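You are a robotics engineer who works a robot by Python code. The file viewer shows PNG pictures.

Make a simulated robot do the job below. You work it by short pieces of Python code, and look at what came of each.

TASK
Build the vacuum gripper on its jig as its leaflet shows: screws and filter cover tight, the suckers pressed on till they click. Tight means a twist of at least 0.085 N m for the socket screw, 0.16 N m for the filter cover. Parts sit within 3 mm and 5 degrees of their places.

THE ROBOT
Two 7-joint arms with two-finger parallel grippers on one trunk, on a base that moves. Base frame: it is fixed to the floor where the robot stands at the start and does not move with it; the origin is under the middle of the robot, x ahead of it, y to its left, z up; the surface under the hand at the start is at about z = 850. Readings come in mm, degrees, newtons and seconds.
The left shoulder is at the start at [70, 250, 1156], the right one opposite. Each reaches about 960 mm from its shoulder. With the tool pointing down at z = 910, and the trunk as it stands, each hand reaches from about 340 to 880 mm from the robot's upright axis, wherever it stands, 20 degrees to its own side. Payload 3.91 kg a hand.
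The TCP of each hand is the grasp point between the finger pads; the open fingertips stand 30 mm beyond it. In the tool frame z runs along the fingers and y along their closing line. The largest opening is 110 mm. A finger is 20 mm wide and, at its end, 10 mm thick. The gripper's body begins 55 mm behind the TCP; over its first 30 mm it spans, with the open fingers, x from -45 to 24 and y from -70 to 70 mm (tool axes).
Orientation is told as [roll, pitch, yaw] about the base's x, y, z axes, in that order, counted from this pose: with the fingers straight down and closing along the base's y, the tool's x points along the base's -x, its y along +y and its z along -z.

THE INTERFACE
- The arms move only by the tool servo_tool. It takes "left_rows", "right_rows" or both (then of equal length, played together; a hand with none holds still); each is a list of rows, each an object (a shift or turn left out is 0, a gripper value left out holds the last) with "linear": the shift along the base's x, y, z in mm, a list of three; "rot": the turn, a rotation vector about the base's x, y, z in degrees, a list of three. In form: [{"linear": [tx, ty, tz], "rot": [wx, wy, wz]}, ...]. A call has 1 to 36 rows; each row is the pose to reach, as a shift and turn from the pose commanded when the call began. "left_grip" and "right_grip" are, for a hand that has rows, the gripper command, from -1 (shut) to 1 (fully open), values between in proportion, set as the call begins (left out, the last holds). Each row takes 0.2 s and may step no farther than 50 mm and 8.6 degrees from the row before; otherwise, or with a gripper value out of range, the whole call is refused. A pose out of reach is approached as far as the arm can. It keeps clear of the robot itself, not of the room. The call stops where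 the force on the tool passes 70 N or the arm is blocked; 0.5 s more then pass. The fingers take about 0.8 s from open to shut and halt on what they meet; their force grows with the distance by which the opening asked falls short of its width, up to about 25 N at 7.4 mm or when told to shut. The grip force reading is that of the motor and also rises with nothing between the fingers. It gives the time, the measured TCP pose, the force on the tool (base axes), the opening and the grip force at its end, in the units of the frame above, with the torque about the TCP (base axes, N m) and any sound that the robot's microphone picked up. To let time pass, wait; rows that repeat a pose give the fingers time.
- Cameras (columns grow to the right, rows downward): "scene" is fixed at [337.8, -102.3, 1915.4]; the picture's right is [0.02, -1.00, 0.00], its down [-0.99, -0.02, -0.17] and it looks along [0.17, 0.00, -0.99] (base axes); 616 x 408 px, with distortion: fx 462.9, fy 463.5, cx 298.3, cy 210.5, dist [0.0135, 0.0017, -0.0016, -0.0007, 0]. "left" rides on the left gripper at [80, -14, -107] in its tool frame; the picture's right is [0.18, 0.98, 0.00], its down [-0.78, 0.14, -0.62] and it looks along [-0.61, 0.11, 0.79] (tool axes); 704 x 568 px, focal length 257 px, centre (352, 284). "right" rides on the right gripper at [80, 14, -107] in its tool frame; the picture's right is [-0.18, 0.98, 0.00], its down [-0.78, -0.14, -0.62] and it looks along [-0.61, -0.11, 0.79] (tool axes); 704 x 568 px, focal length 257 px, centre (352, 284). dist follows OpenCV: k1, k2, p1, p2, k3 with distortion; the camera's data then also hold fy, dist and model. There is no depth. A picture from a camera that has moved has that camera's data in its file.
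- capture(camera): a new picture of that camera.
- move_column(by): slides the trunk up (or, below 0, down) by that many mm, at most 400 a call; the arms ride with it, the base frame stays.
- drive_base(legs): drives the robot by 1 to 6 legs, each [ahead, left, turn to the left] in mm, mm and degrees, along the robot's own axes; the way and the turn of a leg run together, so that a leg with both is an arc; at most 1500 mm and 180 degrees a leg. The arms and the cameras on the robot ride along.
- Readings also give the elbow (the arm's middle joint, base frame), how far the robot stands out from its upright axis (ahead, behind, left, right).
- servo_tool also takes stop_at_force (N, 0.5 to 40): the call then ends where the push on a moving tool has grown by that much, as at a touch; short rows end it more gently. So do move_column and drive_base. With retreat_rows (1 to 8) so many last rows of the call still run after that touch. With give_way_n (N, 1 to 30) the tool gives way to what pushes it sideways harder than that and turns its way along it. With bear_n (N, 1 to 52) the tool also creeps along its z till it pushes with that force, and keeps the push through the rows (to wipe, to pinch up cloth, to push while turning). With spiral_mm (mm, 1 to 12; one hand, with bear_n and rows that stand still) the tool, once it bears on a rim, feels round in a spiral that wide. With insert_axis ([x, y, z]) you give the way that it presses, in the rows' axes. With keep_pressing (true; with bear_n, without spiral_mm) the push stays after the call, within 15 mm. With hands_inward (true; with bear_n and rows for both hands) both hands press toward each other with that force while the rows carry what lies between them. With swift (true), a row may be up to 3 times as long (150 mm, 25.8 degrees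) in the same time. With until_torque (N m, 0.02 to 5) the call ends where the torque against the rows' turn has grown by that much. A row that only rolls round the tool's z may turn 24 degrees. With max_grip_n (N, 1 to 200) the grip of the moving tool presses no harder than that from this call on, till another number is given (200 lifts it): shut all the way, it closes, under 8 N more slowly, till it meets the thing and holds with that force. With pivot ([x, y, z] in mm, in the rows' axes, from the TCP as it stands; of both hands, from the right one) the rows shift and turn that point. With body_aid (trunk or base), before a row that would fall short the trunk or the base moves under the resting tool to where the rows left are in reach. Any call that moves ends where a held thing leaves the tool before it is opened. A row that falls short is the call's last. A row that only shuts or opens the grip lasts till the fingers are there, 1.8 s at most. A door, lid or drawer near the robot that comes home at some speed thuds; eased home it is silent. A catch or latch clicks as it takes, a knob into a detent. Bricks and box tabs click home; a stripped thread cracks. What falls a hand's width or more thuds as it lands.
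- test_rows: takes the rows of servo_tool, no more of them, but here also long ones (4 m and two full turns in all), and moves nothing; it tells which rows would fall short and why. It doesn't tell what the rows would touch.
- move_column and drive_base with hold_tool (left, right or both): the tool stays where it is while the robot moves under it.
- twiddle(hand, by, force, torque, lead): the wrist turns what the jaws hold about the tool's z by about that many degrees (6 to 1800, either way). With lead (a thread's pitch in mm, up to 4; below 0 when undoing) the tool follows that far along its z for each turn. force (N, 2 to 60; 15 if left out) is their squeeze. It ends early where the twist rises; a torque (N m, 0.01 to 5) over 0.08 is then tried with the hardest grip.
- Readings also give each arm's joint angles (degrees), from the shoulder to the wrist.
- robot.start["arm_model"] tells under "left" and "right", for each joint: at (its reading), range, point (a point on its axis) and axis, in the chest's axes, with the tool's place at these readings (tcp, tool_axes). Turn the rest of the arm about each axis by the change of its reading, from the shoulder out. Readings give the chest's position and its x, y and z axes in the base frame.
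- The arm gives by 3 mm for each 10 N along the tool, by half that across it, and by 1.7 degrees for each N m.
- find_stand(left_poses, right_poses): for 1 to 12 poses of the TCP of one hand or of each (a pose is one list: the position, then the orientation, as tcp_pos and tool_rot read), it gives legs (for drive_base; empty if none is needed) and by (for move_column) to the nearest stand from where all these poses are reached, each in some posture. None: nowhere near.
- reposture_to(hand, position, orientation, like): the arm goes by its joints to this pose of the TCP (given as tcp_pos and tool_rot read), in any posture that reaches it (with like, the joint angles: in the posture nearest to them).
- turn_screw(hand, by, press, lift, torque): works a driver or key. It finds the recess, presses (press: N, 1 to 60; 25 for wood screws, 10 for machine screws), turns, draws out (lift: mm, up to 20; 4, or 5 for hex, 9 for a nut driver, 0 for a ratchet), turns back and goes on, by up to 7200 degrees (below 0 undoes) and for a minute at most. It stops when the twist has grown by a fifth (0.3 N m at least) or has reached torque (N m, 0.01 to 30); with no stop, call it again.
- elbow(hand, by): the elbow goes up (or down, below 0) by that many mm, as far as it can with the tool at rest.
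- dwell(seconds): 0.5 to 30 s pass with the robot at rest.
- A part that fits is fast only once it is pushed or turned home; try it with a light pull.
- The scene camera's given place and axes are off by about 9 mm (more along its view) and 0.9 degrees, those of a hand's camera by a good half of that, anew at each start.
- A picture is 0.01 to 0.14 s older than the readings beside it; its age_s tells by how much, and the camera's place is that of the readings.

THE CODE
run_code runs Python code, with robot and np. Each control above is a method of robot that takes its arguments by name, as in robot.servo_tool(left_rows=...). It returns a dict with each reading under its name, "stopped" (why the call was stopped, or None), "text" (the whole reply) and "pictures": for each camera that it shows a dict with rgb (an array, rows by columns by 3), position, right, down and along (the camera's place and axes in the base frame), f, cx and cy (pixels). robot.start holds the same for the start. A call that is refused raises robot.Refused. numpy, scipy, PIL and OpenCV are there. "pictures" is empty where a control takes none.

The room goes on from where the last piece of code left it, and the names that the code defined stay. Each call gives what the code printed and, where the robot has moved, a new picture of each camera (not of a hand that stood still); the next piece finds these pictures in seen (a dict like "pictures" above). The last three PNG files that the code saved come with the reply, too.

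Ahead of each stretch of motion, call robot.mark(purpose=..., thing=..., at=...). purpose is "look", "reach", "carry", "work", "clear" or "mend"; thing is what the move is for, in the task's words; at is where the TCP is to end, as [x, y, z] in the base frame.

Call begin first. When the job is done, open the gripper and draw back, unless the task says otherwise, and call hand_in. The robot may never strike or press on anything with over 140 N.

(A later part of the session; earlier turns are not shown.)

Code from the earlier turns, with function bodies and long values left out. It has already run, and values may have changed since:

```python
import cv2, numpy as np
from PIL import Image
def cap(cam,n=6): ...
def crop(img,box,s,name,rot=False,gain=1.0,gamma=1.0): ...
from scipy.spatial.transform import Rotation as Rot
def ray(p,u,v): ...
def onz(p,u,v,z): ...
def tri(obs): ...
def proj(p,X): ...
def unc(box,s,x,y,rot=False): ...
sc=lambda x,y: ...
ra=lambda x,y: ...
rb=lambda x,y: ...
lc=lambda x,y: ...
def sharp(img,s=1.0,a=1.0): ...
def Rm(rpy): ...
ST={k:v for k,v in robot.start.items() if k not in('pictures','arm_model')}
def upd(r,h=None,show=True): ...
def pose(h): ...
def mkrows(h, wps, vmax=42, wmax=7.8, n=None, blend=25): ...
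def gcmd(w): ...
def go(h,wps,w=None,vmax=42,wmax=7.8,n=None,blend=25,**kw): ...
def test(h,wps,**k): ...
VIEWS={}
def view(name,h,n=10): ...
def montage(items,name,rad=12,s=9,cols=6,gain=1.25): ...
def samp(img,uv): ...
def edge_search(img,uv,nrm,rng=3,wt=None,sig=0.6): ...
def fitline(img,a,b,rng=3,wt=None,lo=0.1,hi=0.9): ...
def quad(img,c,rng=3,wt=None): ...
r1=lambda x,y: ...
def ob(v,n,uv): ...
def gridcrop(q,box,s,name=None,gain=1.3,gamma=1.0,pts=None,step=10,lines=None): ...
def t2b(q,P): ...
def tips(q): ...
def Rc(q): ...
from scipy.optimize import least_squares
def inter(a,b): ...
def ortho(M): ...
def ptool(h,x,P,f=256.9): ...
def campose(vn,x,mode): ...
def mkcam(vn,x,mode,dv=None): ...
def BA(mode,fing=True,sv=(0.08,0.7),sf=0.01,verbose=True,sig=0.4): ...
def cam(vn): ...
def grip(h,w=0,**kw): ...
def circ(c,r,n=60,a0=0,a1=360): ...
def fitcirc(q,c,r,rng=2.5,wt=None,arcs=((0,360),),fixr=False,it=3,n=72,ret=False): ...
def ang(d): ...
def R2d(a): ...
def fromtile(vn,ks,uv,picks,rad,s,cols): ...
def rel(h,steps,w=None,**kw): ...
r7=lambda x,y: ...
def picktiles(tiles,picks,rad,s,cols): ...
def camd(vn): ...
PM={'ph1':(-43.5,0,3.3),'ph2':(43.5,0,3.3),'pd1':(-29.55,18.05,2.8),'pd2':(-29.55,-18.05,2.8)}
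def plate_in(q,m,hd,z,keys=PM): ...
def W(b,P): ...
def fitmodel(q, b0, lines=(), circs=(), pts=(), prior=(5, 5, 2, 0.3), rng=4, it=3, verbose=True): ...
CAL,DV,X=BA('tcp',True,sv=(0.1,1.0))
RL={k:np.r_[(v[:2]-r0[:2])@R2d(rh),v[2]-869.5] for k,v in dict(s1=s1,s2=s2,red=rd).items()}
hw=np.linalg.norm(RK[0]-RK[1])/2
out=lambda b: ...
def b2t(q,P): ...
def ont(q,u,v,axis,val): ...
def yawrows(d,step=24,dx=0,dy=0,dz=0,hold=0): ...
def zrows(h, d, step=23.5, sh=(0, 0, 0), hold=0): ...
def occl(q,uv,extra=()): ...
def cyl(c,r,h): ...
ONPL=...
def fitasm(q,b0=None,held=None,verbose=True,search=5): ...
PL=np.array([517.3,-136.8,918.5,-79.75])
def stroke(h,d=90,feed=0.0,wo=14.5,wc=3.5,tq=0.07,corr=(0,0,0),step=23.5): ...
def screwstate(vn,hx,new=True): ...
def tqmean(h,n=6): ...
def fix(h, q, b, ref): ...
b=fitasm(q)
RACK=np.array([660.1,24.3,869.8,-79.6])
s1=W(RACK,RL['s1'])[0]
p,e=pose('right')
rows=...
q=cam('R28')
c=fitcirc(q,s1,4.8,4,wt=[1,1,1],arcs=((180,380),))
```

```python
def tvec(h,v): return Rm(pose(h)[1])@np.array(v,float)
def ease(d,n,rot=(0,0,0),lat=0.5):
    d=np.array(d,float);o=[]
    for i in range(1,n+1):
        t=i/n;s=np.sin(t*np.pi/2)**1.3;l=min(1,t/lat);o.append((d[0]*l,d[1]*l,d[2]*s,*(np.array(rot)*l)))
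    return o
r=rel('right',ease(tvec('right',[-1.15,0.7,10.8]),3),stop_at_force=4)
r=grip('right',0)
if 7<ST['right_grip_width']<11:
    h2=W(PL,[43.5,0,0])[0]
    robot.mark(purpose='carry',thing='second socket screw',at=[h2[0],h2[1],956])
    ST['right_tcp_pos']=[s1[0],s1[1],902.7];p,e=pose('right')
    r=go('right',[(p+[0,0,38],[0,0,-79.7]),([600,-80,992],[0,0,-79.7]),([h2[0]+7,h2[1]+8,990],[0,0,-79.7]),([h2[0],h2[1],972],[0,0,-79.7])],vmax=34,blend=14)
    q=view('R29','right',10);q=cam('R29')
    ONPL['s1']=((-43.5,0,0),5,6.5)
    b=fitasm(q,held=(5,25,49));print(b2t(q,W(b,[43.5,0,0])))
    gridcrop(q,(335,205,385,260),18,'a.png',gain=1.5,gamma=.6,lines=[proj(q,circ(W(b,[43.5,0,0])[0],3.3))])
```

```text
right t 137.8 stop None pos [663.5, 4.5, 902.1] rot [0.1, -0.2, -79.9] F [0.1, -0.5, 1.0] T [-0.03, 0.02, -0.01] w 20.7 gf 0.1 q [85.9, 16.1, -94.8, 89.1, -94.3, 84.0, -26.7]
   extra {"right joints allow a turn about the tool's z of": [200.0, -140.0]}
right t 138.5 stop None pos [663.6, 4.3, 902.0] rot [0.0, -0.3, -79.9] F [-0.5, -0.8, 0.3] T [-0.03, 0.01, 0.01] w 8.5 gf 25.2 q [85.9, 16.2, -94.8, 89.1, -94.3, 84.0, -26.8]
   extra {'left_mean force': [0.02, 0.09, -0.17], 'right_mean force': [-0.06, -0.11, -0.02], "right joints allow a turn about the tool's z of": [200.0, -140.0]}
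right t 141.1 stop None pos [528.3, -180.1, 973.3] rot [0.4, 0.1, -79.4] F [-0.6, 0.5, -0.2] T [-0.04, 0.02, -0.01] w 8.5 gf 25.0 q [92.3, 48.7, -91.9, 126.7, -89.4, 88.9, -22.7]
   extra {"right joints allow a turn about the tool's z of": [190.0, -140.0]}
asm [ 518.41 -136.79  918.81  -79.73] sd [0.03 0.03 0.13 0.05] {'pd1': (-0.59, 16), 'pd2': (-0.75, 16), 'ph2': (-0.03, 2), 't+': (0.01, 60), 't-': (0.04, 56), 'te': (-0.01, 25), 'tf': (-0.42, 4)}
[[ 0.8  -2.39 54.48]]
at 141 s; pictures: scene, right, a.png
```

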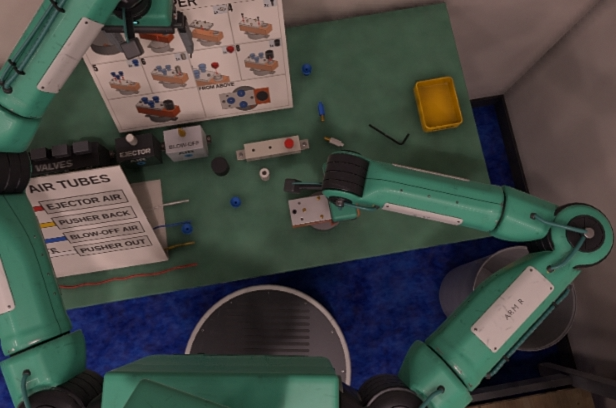

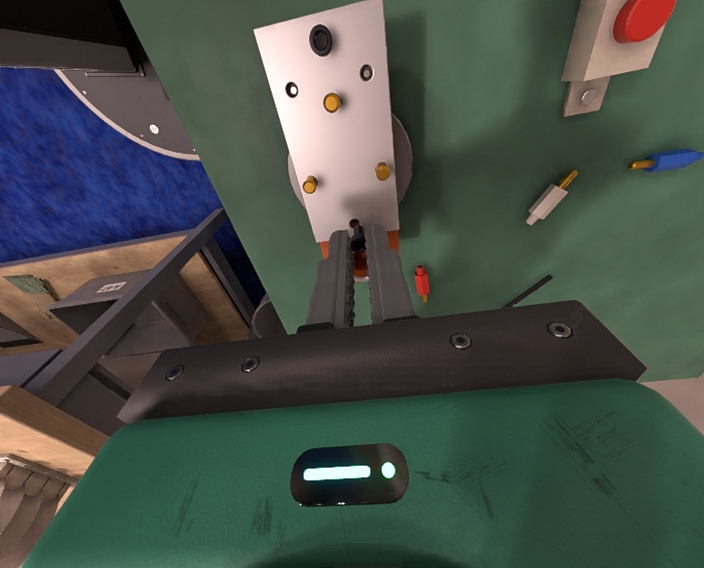

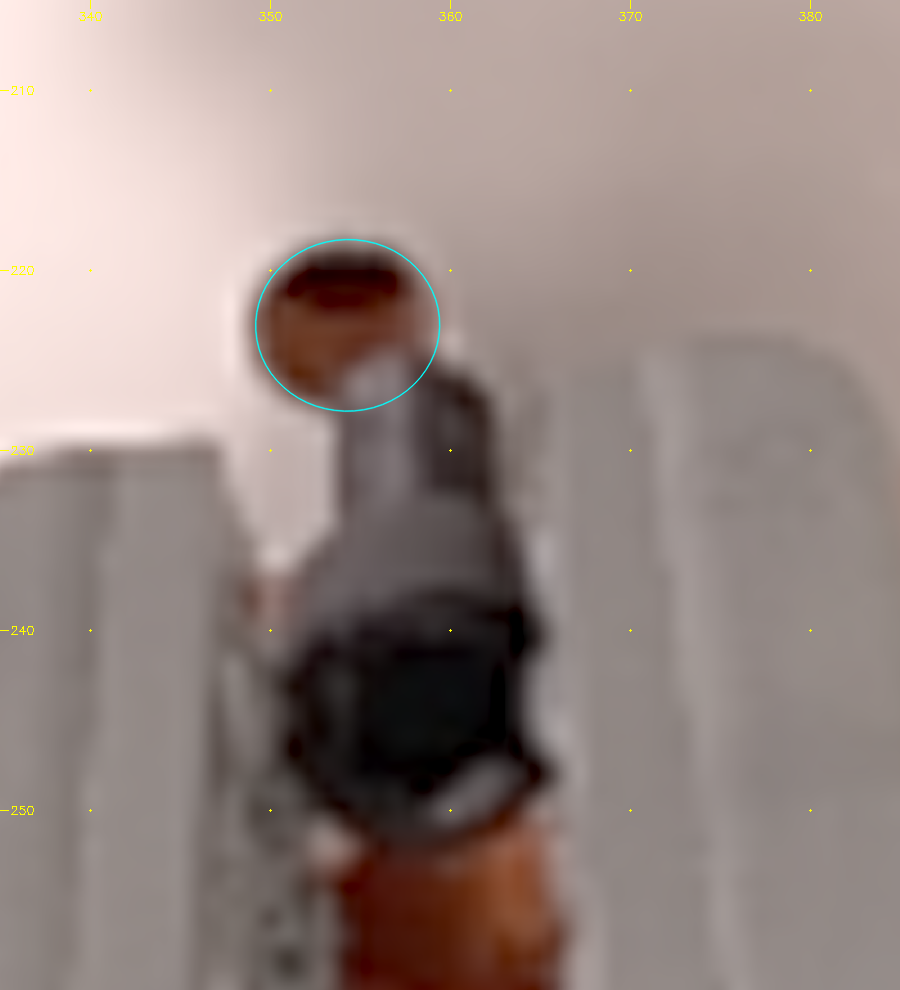

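```python
def aim(h,q,target,ptool,rpy):
    # shift and turn that bring the tool point ptool over target (both as seen in view q), ending at orientation rpy
    d=np.array(target)-(q['tcp']+Rm(rpy)@np.array(ptool,float))
    return d,Rot.from_matrix(Rm(rpy)@Rm(q['rpy']).T).as_rotvec(degrees=True)
d,w_=aim('right',q,W(b,[43.5,0,3])[0],[0.3,0.15,48],[0.05,0,-79.5]);print(d,w_)
r=rel('right',ease(d,2,w_,lat=1))
q=view('R30','right',8);q=cam('R30');b=fitasm(q,held=(5,25,49));hole=b2t(q,W(b,[43.5,0,0]))[0];print(hole)
d=tvec('right',[hole[0]-0.3,hole[1]-0.15,0])
if np.linalg.norm(d)<1.5:
    r=rel('right',[(0.8*d[0],0.8*d[1],-z) for z in(1,2.2,3.4,4.8,6.5,8.5,10.5,12,13.3,14.5,15.7,17)],stop_at_force=3)
    q=view('R31','right',8);q=cam('R31');b=fitasm(q,held=(5,25,49));hole=b2t(q,W(b,[43.5,0,0]))[0];print(hole)
gridcrop(q,(335,205,385,260),18,'a.png',gain=1.5,gamma=.6,lines=[proj(q,circ(W(b,[43.5,0,0])[0],3.3))])
```

```text
[-2.27  0.18 -3.49] [-0.16  0.33 -0.1 ]
right t 141.9 stop None pos [525.3, -179.6, 970.6] rot [0.0, 0.1, -79.6] F [0.7, 0.0, -0.1] T [0.02, -0.04, 0.01] w 8.5 gf 25.4 q [91.9, 48.7, -92.0, 126.9, -89.5, 88.7, -22.3]
   extra {"right joints allow a turn about the tool's z of": [190.0, -150.0]}
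asm [ 517.5  -136.63  919.45  -79.65] sd [0.03 0.03 0.13 0.05] {'pd1': (-0.75, 16), 'pd2': (-0.85, 16), 't+': (0.04, 61), 't-': (-0.01, 59), 'te': (0.0, 25)}
[ 0.08  0.05 51.15]
right t 144.3 stop stopped in row 10 (right hand): the force on the tool changed by as much as was asked; the commanded pose now lies on the row's line, as far along as the tool got pos [525.0, -181.0, 956.4] rot [0.1, 0.1, -79.5] F [3.2, 1.8, -0.2] T [0.05, -0.08, 0.01] w 8.5 gf 25.1 q [90.5, 48.8, -92.7, 127.0, -91.4, 87.7, -22.2]
   extra {"right joints allow a turn about the tool's z of": [190.0, -150.0], 'stopped in row 10 (right hand)': "the force on the tool changed by as much as was asked; the commanded pose now lies on the row's line, as far along as the tool got"}
asm [ 516.94 -138.03  918.32  -79.53] sd [0.03 0.04 0.12 0.05] {'pd1': (-0.7, 16), 'pd2': (-0.94, 16), 't+': (0.02, 57), 't-': (0.01, 53), 'te': (0.01, 13)}
[ 0.16 -0.18 38.08]
at 144 s; pictures: scene, right, a.png
```

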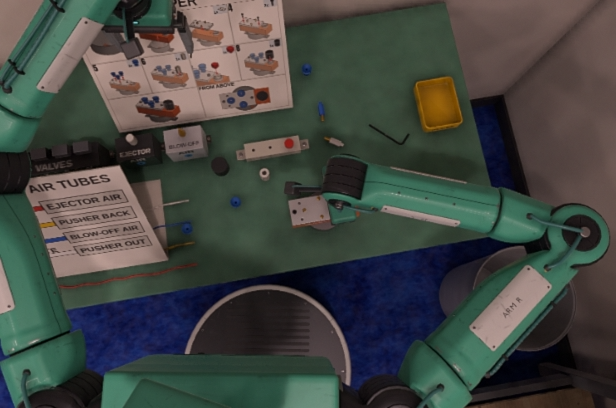

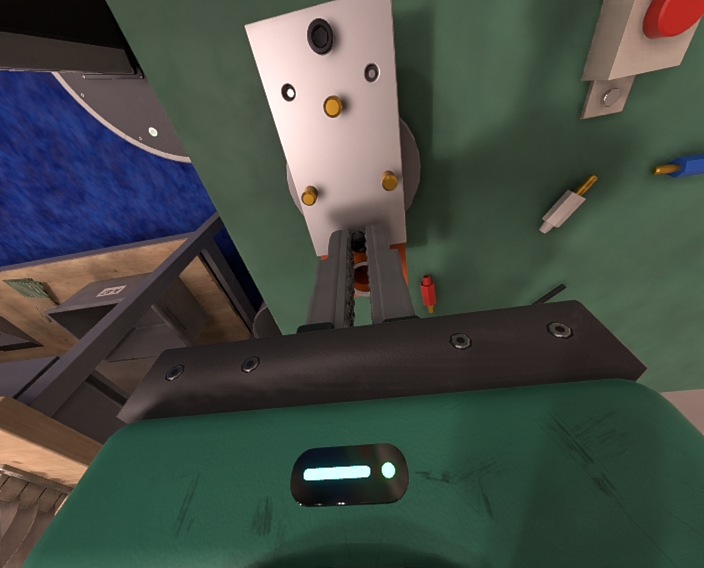

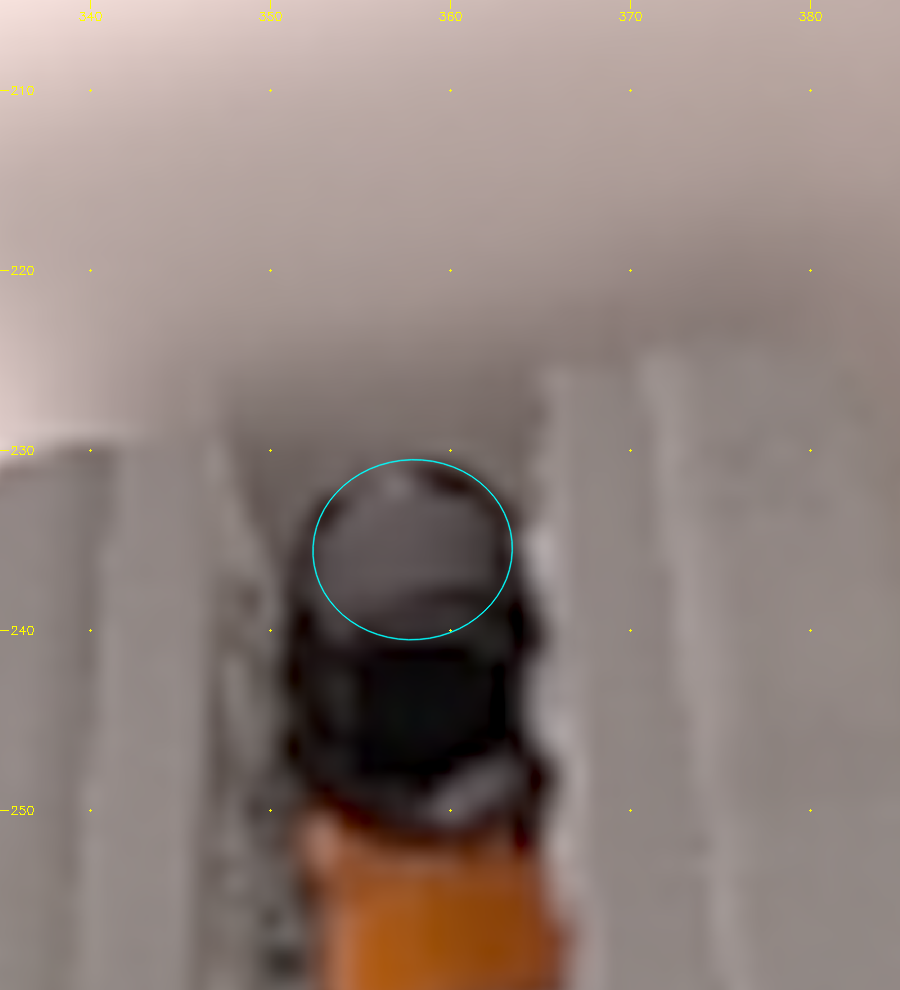

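```python
ONPL['s2']=((43.5,0,0),5,11)
robot.mark(purpose='work',thing='second socket screw',at=[525,-180,954])
screwstate('R31',43.5,False)
r=rel('right',zrows('right',-180,23.5,sh=(0.4,0.2,-1.3)),until_torque=0.07)
hole=screwstate('R32',43.5)
if not r['stopped']:
    r=stroke('right',d=325,feed=0.7,corr=(0,0,0.2),wo=15)
    hole=screwstate('R33',43.5)
q=cam('R33');gridcrop(q,(260,130,460,330),5,'b.png',gain=1.2,gamma=.8,step=20)
```

```text
R31 hole in tool [ 0.16 -0.18 38.08] edge v 252.49 head top over plate 11.82
right t 146.4 stop None pos [524.5, -177.6, 957.2] rot [-0.4, -0.3, 100.1] F [0.7, 7.1, -0.5] T [0.22, 0.01, -0.02] w 8.5 gf 25.0 q [88.6, 48.8, -90.5, 127.2, -92.2, 88.9, 158.4]
   extra {"right joints allow a turn about the tool's z of": [10.0, -330.0]}
    R32 hole in tool [ 2.27  0.24 37.47] edge v 252.29 head top over plate 14.47
t 154.4 back F [0.9, -0.7, -0.1] None | yaw 65.5 -> [-0.2, -0.3, 100.2] pos [525.3, -179.0, 955.1] F [4.0, 3.1, 1.1] T [0.12, -0.11, -0.02] w 8.6 16.4 None {}
    R33 hole in tool [ 0.74  0.16 36.35] edge v 254.26 head top over plate 13.13
at 154 s; pictures: scene, right, b.png
```

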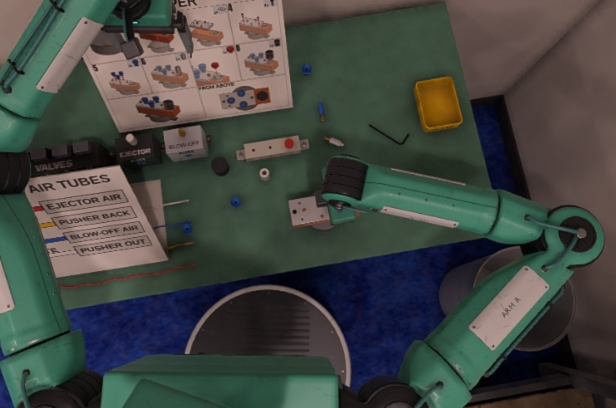

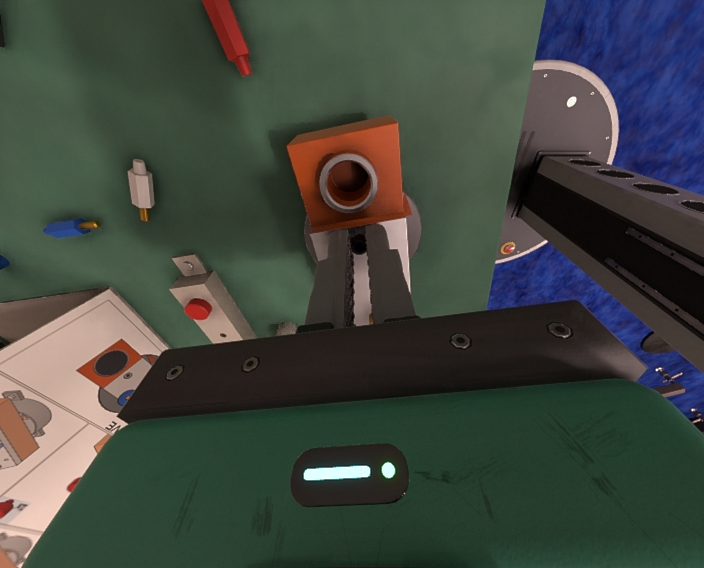

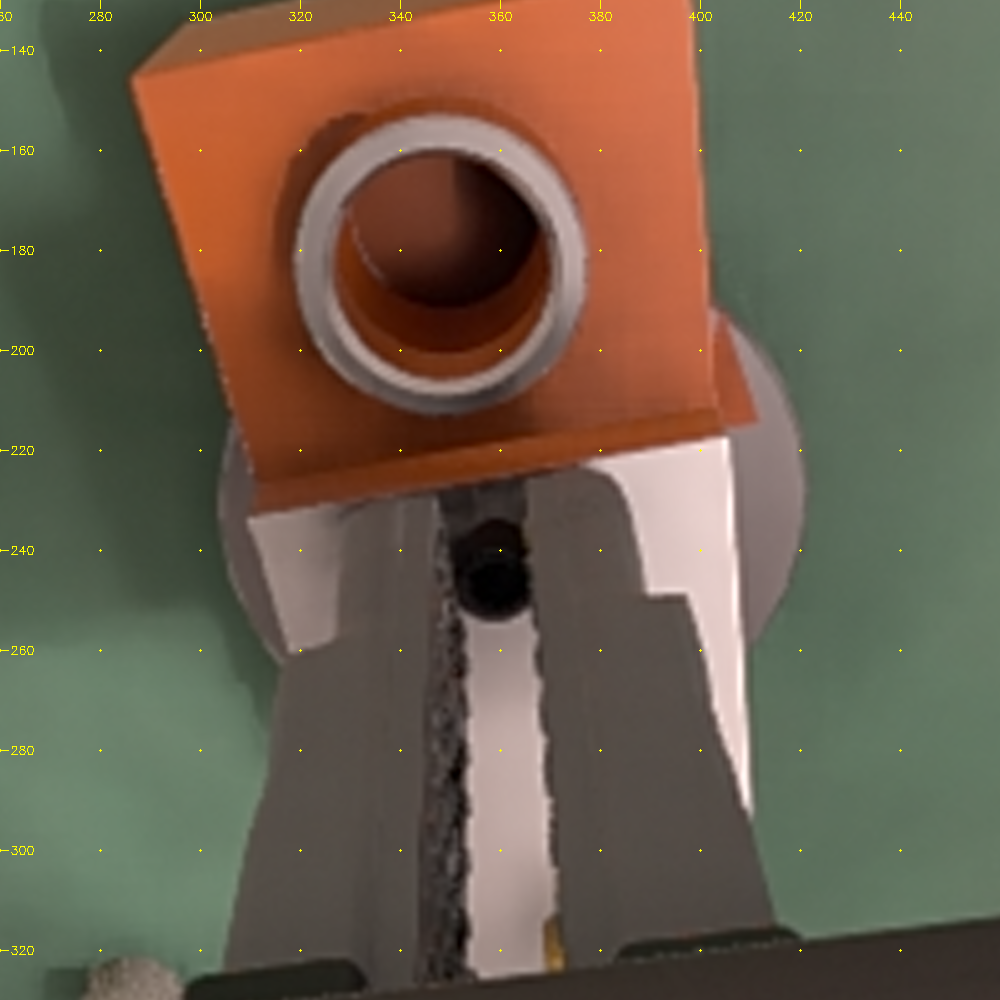

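```python
def fitasm(q,b0=None,held=None,verbose=True,search=5,neck=None):
    b0=np.array(PL if b0 is None else b0,float)
    cl=(q['position'][:2]-b0[:2])@R2d(b0[3]);P=[];N=[];WT=[];ID=[]
    O=np.array([1,-.7,-.7])
    def L(a,c,n,wt,i):
        a=np.array(a,float);c=np.array(c,float);k=int(np.linalg.norm(c-a)/1.5)
        for t in np.linspace(0,1,k): P.append(a+t*(c-a));N.append(n);WT.append(wt);ID.append(i)
    G=np.array([-1,.45,0])
    for nm,a,c,n,face in(('e',(-52.5,-26),(-52.5,26),(-1,0,0),-52.5-cl[0]),('+',(-50,28),(50,28),(0,1,0),cl[1]-28),('-',(-50,-28),(50,-28),(0,-1,0),-28-cl[1])):
        L((*a,0),(*c,0),n,G,'t'+nm)
        if face>30: L((*a,-8),(*c,-8),n,O,'m'+nm)
    for nm,a,c,n,face in(('f',(97.5,-26),(97.5,26),(1,0,0),cl[0]-97.5),('+',(62,28),(95,28),(0,1,0),cl[1]-28),('-',(62,-28),(95,-28),(0,-1,0),-28-cl[1])):
        if face<0: L((*a,-8),(*c,-8),n,-O,'b'+nm)
    L((52.5,-26,0),(52.5,26,0),(1,0,0),O,'tf')
    for k,(x,y,rr) in PM.items():
        if (k=='ph1' and 's1' in ONPL) or (k=='ph2' and 's2' in ONPL): continue
        for a in np.linspace(0,2*np.pi,16,endpoint=False): P.append([x+(rr-.2)*np.cos(a),y+(rr-.2)*np.sin(a),0]);N.append((np.cos(a),np.sin(a),0));WT.append(np.ones(3)*.4);ID.append(k)
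    P,N,WT,ID=map(np.array,(P,N,WT,ID))
    ex=[W(b0,cyl(c,r_+1.5,h)) for c,r_,h in ONPL.values()]
    if held is not None: ex.append(t2b(q,cyl([0,0,held[1]],held[0],held[2]-held[1])))
    ok=~occl(q,proj(q,W(b0,P)),ex);P,N,WT,ID=P[ok],N[ok],WT[ok],ID[ok]
    im=cv2.GaussianBlur(q['f32'],(0,0),0.7)
    def geom(b):
        uv=proj(q,W(b,P));tg=proj(q,W(b,P+0.01*np.cross([0,0,1],N)))-uv;n=np.stack([-tg[:,1],tg[:,0]],1);n/=np.linalg.norm(n,axis=1)[:,None]
        return uv,n*np.sign(np.sum(n*(proj(q,W(b,P+0.01*N))-uv),1))[:,None]
    uv,n=geom(b0);best=(-1e9,None)
    for dx in np.arange(-search,search+.1,.5):
        for dy in np.arange(-search,search+.1,.5):
            u_=proj(q,W(b0+[dx,dy,0,0],P));s=np.tanh(np.sum((samp(im,u_+n)-samp(im,u_-n))*WT,1)/15).sum()
            if s>best[0]: best=(s,b0+[dx,dy,0,0])
    b=best[1]
    for k in range(4):
        uv,n=geom(b);t=np.arange(-2,2.01,.1);PP=uv[:,None]+t[None,:,None]*n[:,None];m=np.sum((samp(im,PP+.5*n[:,None])-samp(im,PP-.5*n[:,None]))*WT[:,None],-1)
        kk=m.argmax(1);mx=m.max(1);w_=np.clip(m-.6*mx[:,None],0,None)*(np.abs(t[None]-t[kk][:,None])<1.5);off=(w_@t)/(w_.sum(1)+1e-9);ok=(mx>2.5)&(kk>1)&(kk<len(t)-2)&~occl(q,uv,ex)
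        E=uv+n*off[:,None]
        def f(x):
            o=np.sum((proj(q,W(x,P[ok]))-E[ok])*n[ok],1)/.5;return np.r_[o/(1+o**2)**.25,(x-b0)/[5,5,1.5,.4]]
        s=least_squares(f,b);b=s.x
    e=np.sum((proj(q,W(b,P))-E)*n,1)
    if verbose: print('asm',b,'sd',np.sqrt(np.diag(np.linalg.inv(s.jac.T@s.jac))),{str(i):(round(float(np.median(e[ok&(ID==i)])),2),int((ok&(ID==i)).sum())) for i in np.unique(ID[ok])})
    return b
for vn in('R31','R32','R33'): screwstate(vn,43.5,False)
for vn in('R13','R33'):
    q=cam(vn);b=fitasm(q)
    for h in(0,1,2):
        ci=fitcirc(q,W(b,[75.5,0,h])[0],11.2,2,wt=[0,1,1]);print(vn,h,(ci[0][:2]-b[:2])@R2d(b[3]),ci[1:])
```

```text
R31 hole in tool [ 0.15 -0.18 38.07] edge v 252.49 head top over plate 11.81
    R32 hole in tool [-0.19  0.25 37.57] edge v 252.29 head top over plate 10.45
    R33 hole in tool [-1.51  0.18 36.37] edge v 254.26 head top over plate 9.49
asm [ 517.63 -137.09  918.23  -79.81] sd [0.03 0.04 0.12 0.04] {'b+': (0.34, 22), 'b-': (0.06, 22), 'bf': (0.93, 13), 'pd1': (-0.6, 16), 'pd2': (-0.6, 16), 't+': (-0.15, 59), 't-': (-0.01, 48), 'te': (0.01, 34), 'tf': (-0.25, 21)}
R13 0 [75.27 -0.21] (np.float64(11.21), np.float64(0.1))
R13 1 [74.38 -0.14] (np.float64(11.14), np.float64(0.1))
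R13 2 [73.48 -0.08] (np.float64(11.07), np.float64(0.09))
asm [ 517.02 -134.56  918.74  -79.5 ] sd [0.13 0.13 0.2  0.1 ] {'b+': (-0.04, 22), 'b-': (0.01, 22), 't+': (-0.01, 4), 't-': (-0.09, 15), 'tf': (0.01, 11)}
R33 0 [76.11  0.1 ] (np.float64(11.59), np.float64(0.15))
R33 1 [76.34 -0.03] (np.float64(11.46), np.float64(0.13))
R33 2 [76.66 -0.11] (np.float64(11.38), np.float64(0.13))
at 154 s; pictures: none, as the robot has not moved
```

```python
ONPL['neck']=((76,0,-8),15.5,8.5)
for i in range(4):
    r=stroke('right',d=325,feed=0.6 if hole[2]>34.8 else 0,corr=(0.35,0.55,0) if i==0 else (0,0,0),wo=15,tq=0.06)
    hole=screwstate('R34',43.5)
    if r['stopped']: break
q=cam('R34');gridcrop(q,(310,190,410,290),9,'b.png',gain=1.5,gamma=.7,step=20)
```

```text
t 162.6 back F [0.2, 0.5, -0.1] None | yaw 65.4 -> [-0.3, 0.1, 100.0] pos [524.7, -180.9, 954.0] F [3.3, 1.7, 0.7] T [0.04, -0.11, -0.02] w 9.0 17.0 None {}
    R34 hole in tool [-1.92  0.23 36.25] edge v 254.26 head top over plate 8.54
t 169.8 back F [-0.6, -0.4, 0.2] None | yaw 65.5 -> [-0.2, 0.1, 100.0] pos [524.6, -178.4, 953.3] F [2.9, -1.1, -0.1] T [-0.01, -0.06, 0.03] w 9.1 16.7 None {}
    R34 hole in tool [-2.22  0.17 34.68] edge v 255.18 head top over plate 7.5
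t 176.9 back F [0.6, -0.2, -0.3] None | yaw 65.8 -> [-0.2, 0.0, 100.3] pos [525.0, -180.6, 952.8] F [2.3, 1.0, 0.1] T [0.03, -0.12, 0.01] w 8.6 17.6 None {}
    R34 hole in tool [-2.11  0.32 34.62] edge v 254.2 head top over plate 6.69
t 184.4 back F [0.1, 0.3, 0.0] None | yaw 65.4 -> [0.1, -0.2, 100.3] pos [524.5, -179.5, 951.9] F [1.9, 1.5, -0.3] T [0.07, -0.05, 0.05] w 9.0 16.6 None {}
    R34 hole in tool [-1.48  0.1  34.68] edge v 252.4 head top over plate 5.71
at 184 s; pictures: scene, b.png
```

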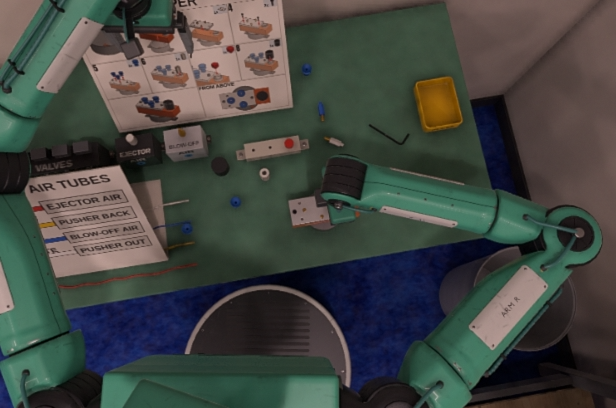

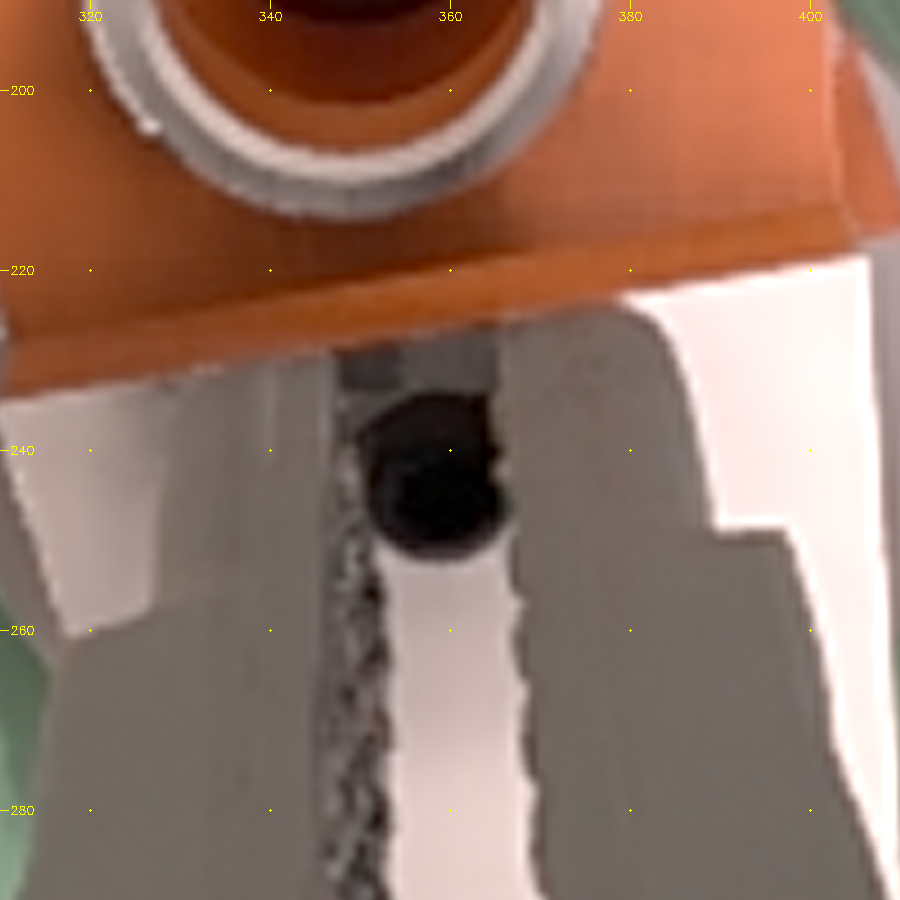

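```python
ONPL['s2']=((43.5,0,0),5,6.5)
kb,e=tri([(camd('S0'),*sc(845,456)[1:]),(camd('R0'),*ra(657,242)[1:])]);print(kb,e)
kb=(onz(camd('S0'),*sc(845,457)[1:],851)+onz(camd('R0'),*ra(658,243)[1:],851))/2;kt=X['keytip'];ks_=X['keyshort']
print(kt,kb,ks_,np.linalg.norm(kb-kt),ang(kb-kt),np.linalg.norm(ks_-kb),ang(ks_-kb))
kh=ang(kb-kt);ku=np.r_[R2d(kh)[:,0],0];kg=kt+20*ku
q=cam('R34');b=fitasm(q);fix('right',q,W(b,[43.5,0,0])[0],W(PL,[43.5,0,0])[0])
p,e=pose('right')
wp=[(p+[0,0,28],[0,0,-259.7]),([kg[0]-25,kg[1]+12,950],[0,0,kh-6]),([kg[0],kg[1],905],[0,0,kh])]
test('right',wp)
robot.mark(purpose='reach',thing='hex key',at=[kg[0],kg[1],881])
rows=[{'linear':[0,0,0]}]+mkrows('right',wp,vmax=30,wmax=8.2,blend=14);print(len(rows))
r=upd(robot.servo_tool(right_rows=rows,right_grip=gcmd(20)),'right')
q=view('R35','right',8);q=cam('R35')
gridcrop(q,(280,170,460,330),6,'b.png',pts=proj(q,[kt,kb,ks_]),step=20)
```

```text
[ 690.54 -347.17  849.07] [0.01 0.01]
[ 737.61 -270.68  849.9 ] [ 688.86 -346.91  851.  ] [ 714.02 -365.31  851.54] 90.4922926417209 -122.60379546716773 31.177562394567413 -36.18209974958427
asm [ 516.11 -135.19  917.23  -79.47] sd [0.15 0.13 0.2  0.11] {'b+': (0.01, 22), 'b-': (0.05, 21), 't+': (-0.32, 4), 't-': (-0.12, 11), 'tf': (-0.01, 11)}
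true tcp [ 525.49 -181.15  953.17]
every row is in reach
22
right t 189.7 stop None pos [725.6, -286.1, 906.3] rot [-0.3, 0.4, -122.6] F [-0.3, -0.6, 0.2] T [0.02, -0.02, -0.02] w 19.8 gf 0.0 q [82.9, 45.9, -89.4, 88.5, -94.6, 84.8, -14.7]
   extra {"right joints allow a turn about the tool's z of": [180.0, -150.0]}
at 190 s; pictures: scene, right, b.png
```

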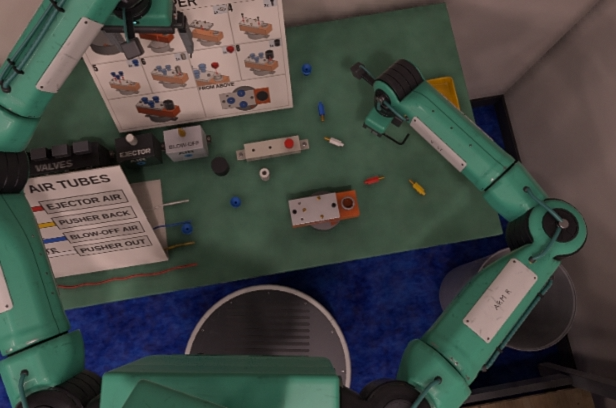

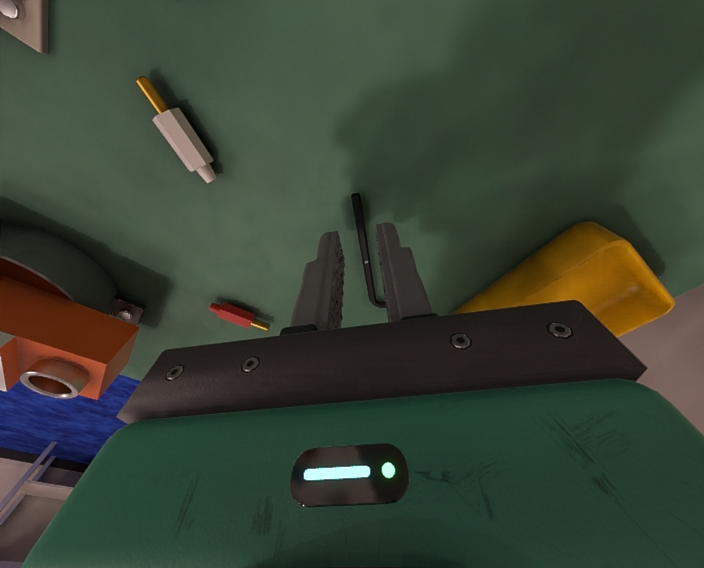

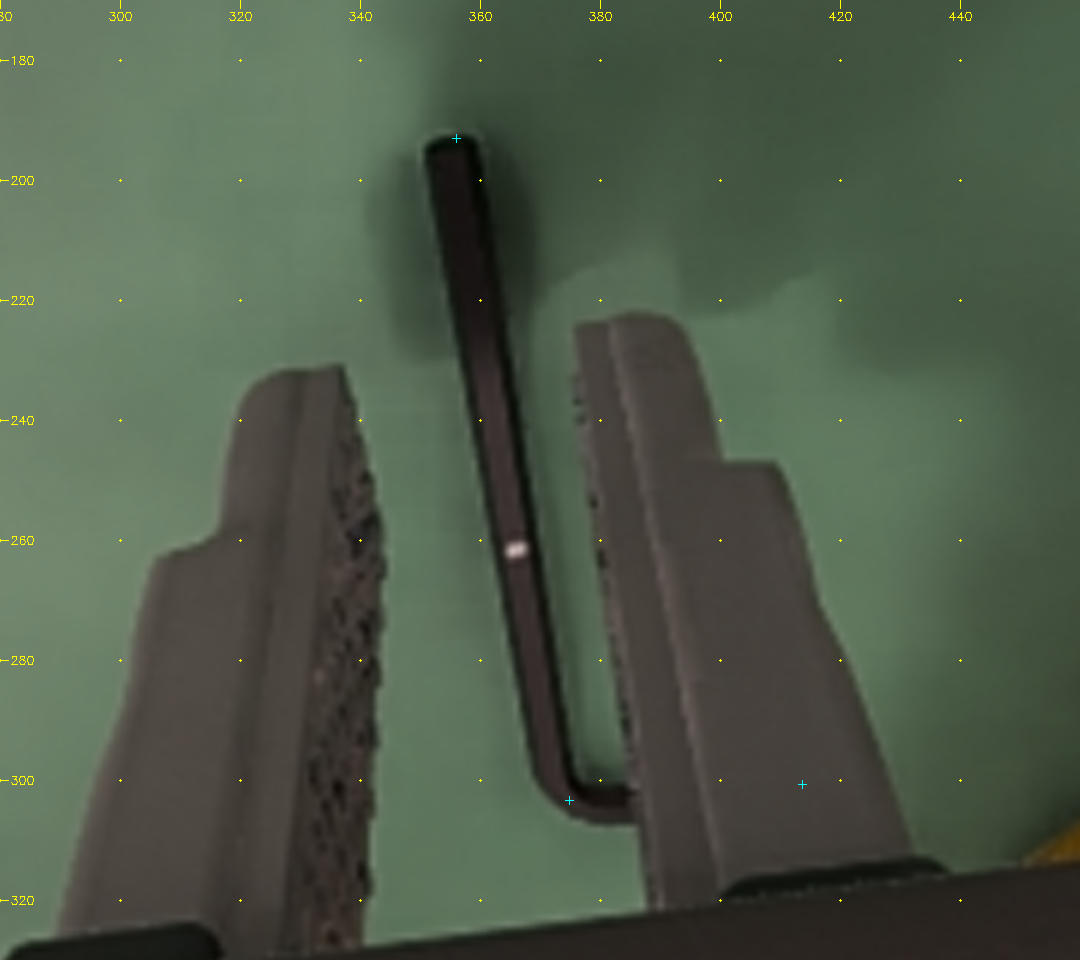

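```python
im=q['f32'];la=fitline(im,(350.7,197),(368,293),2);lb=fitline(im,(360,196),(374.5,293),2)
A=np.mean([onz(q,*inter(l,[0,1,-198]),851) for l in(la,lb)],0);Bq=np.mean([onz(q,*inter(l,[0,1,-292]),851) for l in(la,lb)],0)
kh=ang(Bq-A);ku=np.r_[R2d(kh)[:,0],0];print(A,Bq,kh,'width',[np.cross(ku,onz(q,*inter(lb,[0,1,-v]),851)-onz(q,*inter(la,[0,1,-v]),851))[2] for v in(200,290)])
kt=onz(q,355,193.3,851);kt=A+ku*((kt-A)@ku);print('len',(onz(q,382,304,851)-kt)@ku)
kg=kt+19*ku;KG=kg.copy();KH=kh
d,w_=aim('right',q,[kg[0],kg[1],848.3],[0,0,32],[0,0,kh]);print(d,w_)
r=rel('right',[(d[0],d[1],d[2]*f,*w_) for f in(0.2,0.42,0.62,0.78,0.89,0.96,1.0,1.04)],stop_at_force=3)
r=grip('right',0)
q=view('R36','right',8);q=cam('R36')
gridcrop(q,(300,180,420,330),7,'b.png',step=20)
```

```text
[ 735.67 -272.54  851.  ] [ 694.35 -335.61  851.  ] -123.22960376887546 width [np.float64(5.819953837804627), np.float64(5.7483723997017995)]
len 92.37328437665977
[  1.24   0.09 -26.  ] [-0.5  -0.03 -0.63]
right t 191.6 stop None pos [726.0, -284.5, 879.7] rot [-0.1, 0.0, -123.1] F [0.2, 0.9, 1.5] T [0.0, -0.03, 0.0] w 19.8 gf 0.1 q [80.9, 45.0, -90.2, 87.3, -96.2, 82.9, -14.2]
   extra {"right joints allow a turn about the tool's z of": [190.0, -150.0]}
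right t 192.2 stop None pos [725.9, -284.6, 879.7] rot [0.0, -0.2, -123.0] F [-0.5, 1.7, 3.0] T [0.02, 0.01, 0.02] w 4.6 gf 25.3 q [81.0, 44.9, -90.3, 87.3, -96.3, 83.1, -14.2]
   extra {'left_mean force': [0.04, 0.06, 0.04], 'right_mean force': [-0.35, 0.59, 2.52], "right joints allow a turn about the tool's z of": [190.0, -150.0]}
at 192 s; pictures: scene, right, b.png
```

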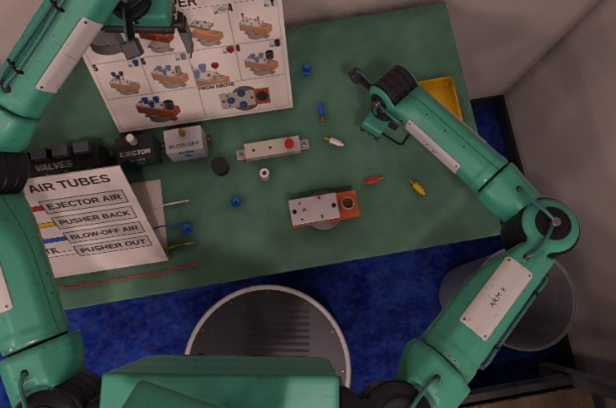

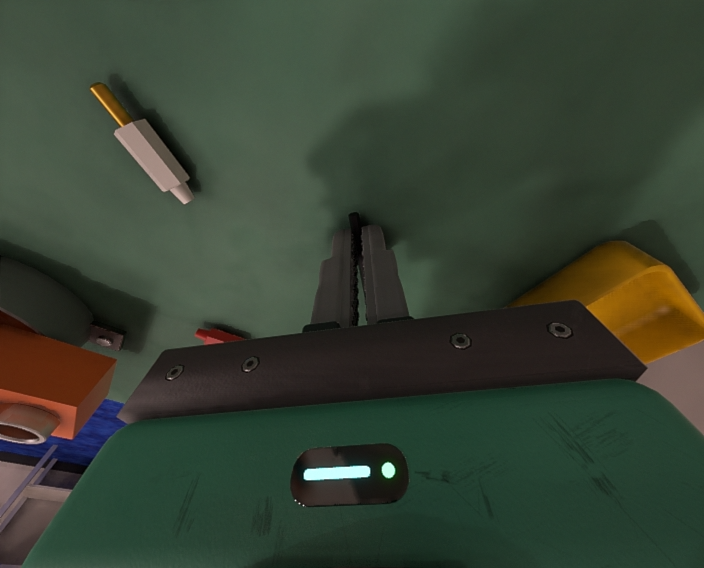

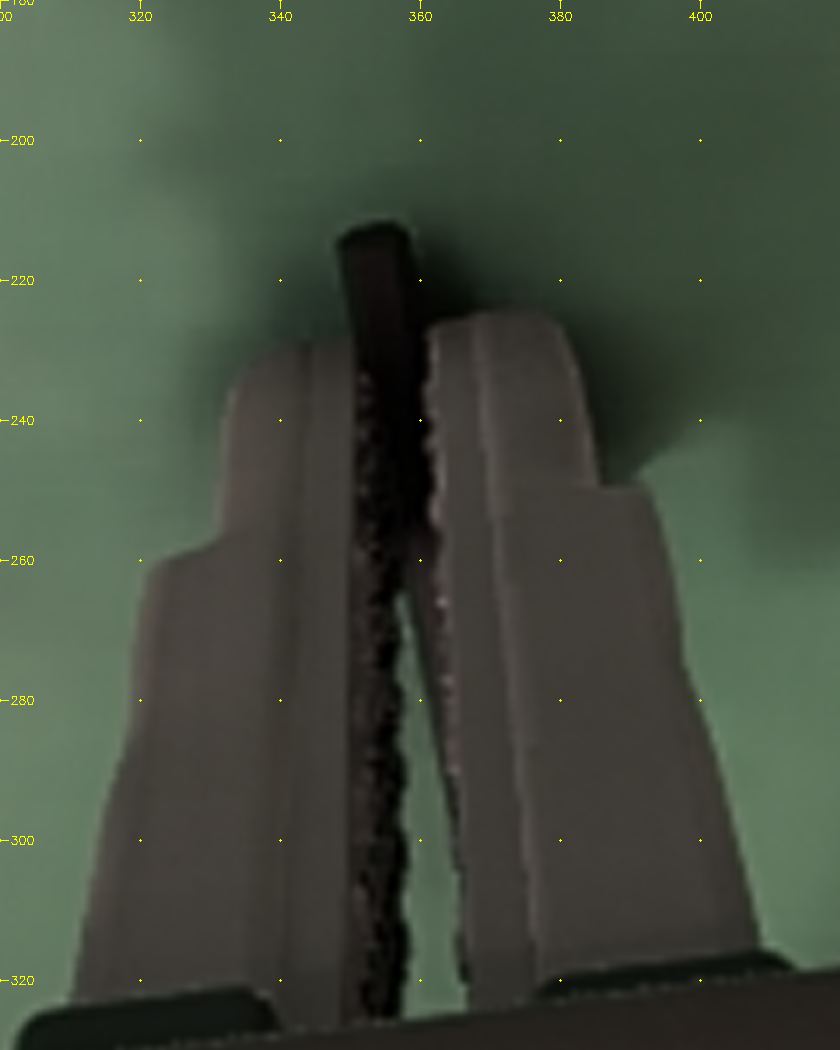

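```python
qs=camd('S0');br=onz(qs,168,260,852);o,d=ray(qs,120,166);n=np.array([-0.18,0.984,0]);print('sign',br,o+d*((br-o)@n)/(d@n))
br=onz(qs,293,107,855);o,d=ray(qs,283,0);print('leaflet',br,o+d*((br-o)@n)/(d@n))
eR=[0,-45,-230];eL=[-45,0,40];pR=np.array([650,-150,1000.])
bend=pR+Rm(eR)@[-74,0,29.5];pL=bend-Rm(eL)@[0,0,5];pL0=pL-Rm(eL)@[0,0,48];print(bend,pL,pL0,Rm(eR)[:,0]@Rm(eL)[:,2])
p,e=pose('right')
wpR=[(p+[0,0,30],[0,0,-124]),(pR,eR)];wpL=[(pL0,eL)]
rr=mkrows('right',wpR,vmax=30,wmax=7.5,blend=14);rl_=mkrows('left',wpL,n=len(rr));print(len(rr))
print(robot.test_rows(right_rows=rr,left_rows=rl_)['text'])
test('left',wpL+[(pL,eL),([510,-94,1035],[0,0,0]),([525,-180,1025],[0,0,0])],vmax=48,wmax=8.3)
```

```text
sign [405.41 193.99 852.  ] [ 559.91  222.25 1097.11]
leaflet [777.52 -87.05 855.  ] [ 862.44  -71.52 1146.6 ]
[ 602.96  -93.94 1031.47] [ 600.68  -91.23 1035.  ] [ 578.87  -65.23 1068.94] 1.0
19
every row is in reach
every row is in reach
at 192 s; pictures: scene
```

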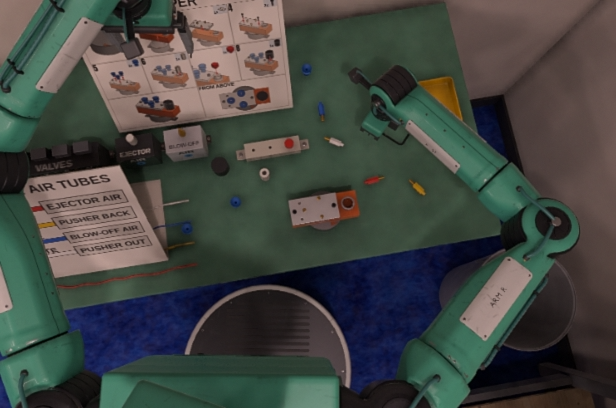

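```python
robot.mark(purpose='reach',thing='hex key',at=pL.round(1).tolist())
r=upd(robot.elbow(hand='left',by=80),'left');print(r['left_elbow'])
p,e=pose('right')
rr=mkrows('right',wpR,vmax=30,wmax=7.5,blend=14);rl_=mkrows('left',wpL,n=len(rr))
if r['left_elbow'][2]>1255:
    robot.mark(purpose='carry',thing='hex key',at=pR.tolist())
    r=upd(robot.servo_tool(right_rows=rr,left_rows=rl_,left_grip=gcmd(32)));print(r['left_elbow'],r['right_elbow'])
    view('L2','left',10);view('R37','right',6)
    gridcrop(VIEWS['L2'],(260,120,460,320),5,'b.png',step=20,gain=1.5)
```

```text
left t 193.3 stop None pos [766.2, 157.2, 1172.1] rot [0.2, 0.0, 0.0] F [-0.7, 0.2, -0.1] T [0.04, -0.01, -0.01] w 109.9 gf 0.0 q [109.5, 25.4, -92.8, 70.2, 104.6, -101.1, 45.9]
[494.2, 401.8, 1287.3]
left t 197.6 stop None pos [579.3, -66.2, 1068.4] rot [-45.3, 0.1, 40.1] F [0.8, -0.1, 0.1] T [-0.04, -0.03, 0.0] w 31.9 gf 0.2 q [98.6, 26.1, -92.2, 122.9, 59.9, -58.4, 148.5]
right t 197.6 stop None pos [651.1, -149.7, 1000.1] rot [0.4, -45.1, 129.6] F [1.1, 0.4, 0.0] T [0.01, -0.01, -0.02] w 4.6 gf 25.0 q [83.9, 41.4, -84.9, 86.6, -49.9, 87.0, 94.2]
   extra {"left joints allow a turn about the tool's z of": [360.0, -80.0], "right joints allow a turn about the tool's z of": [110.0, -280.0]}
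[510.6, 407.4, 1219.9] [459.2, -496.7, 1136.3]
at 198 s; pictures: scene, right, left, b.png
```

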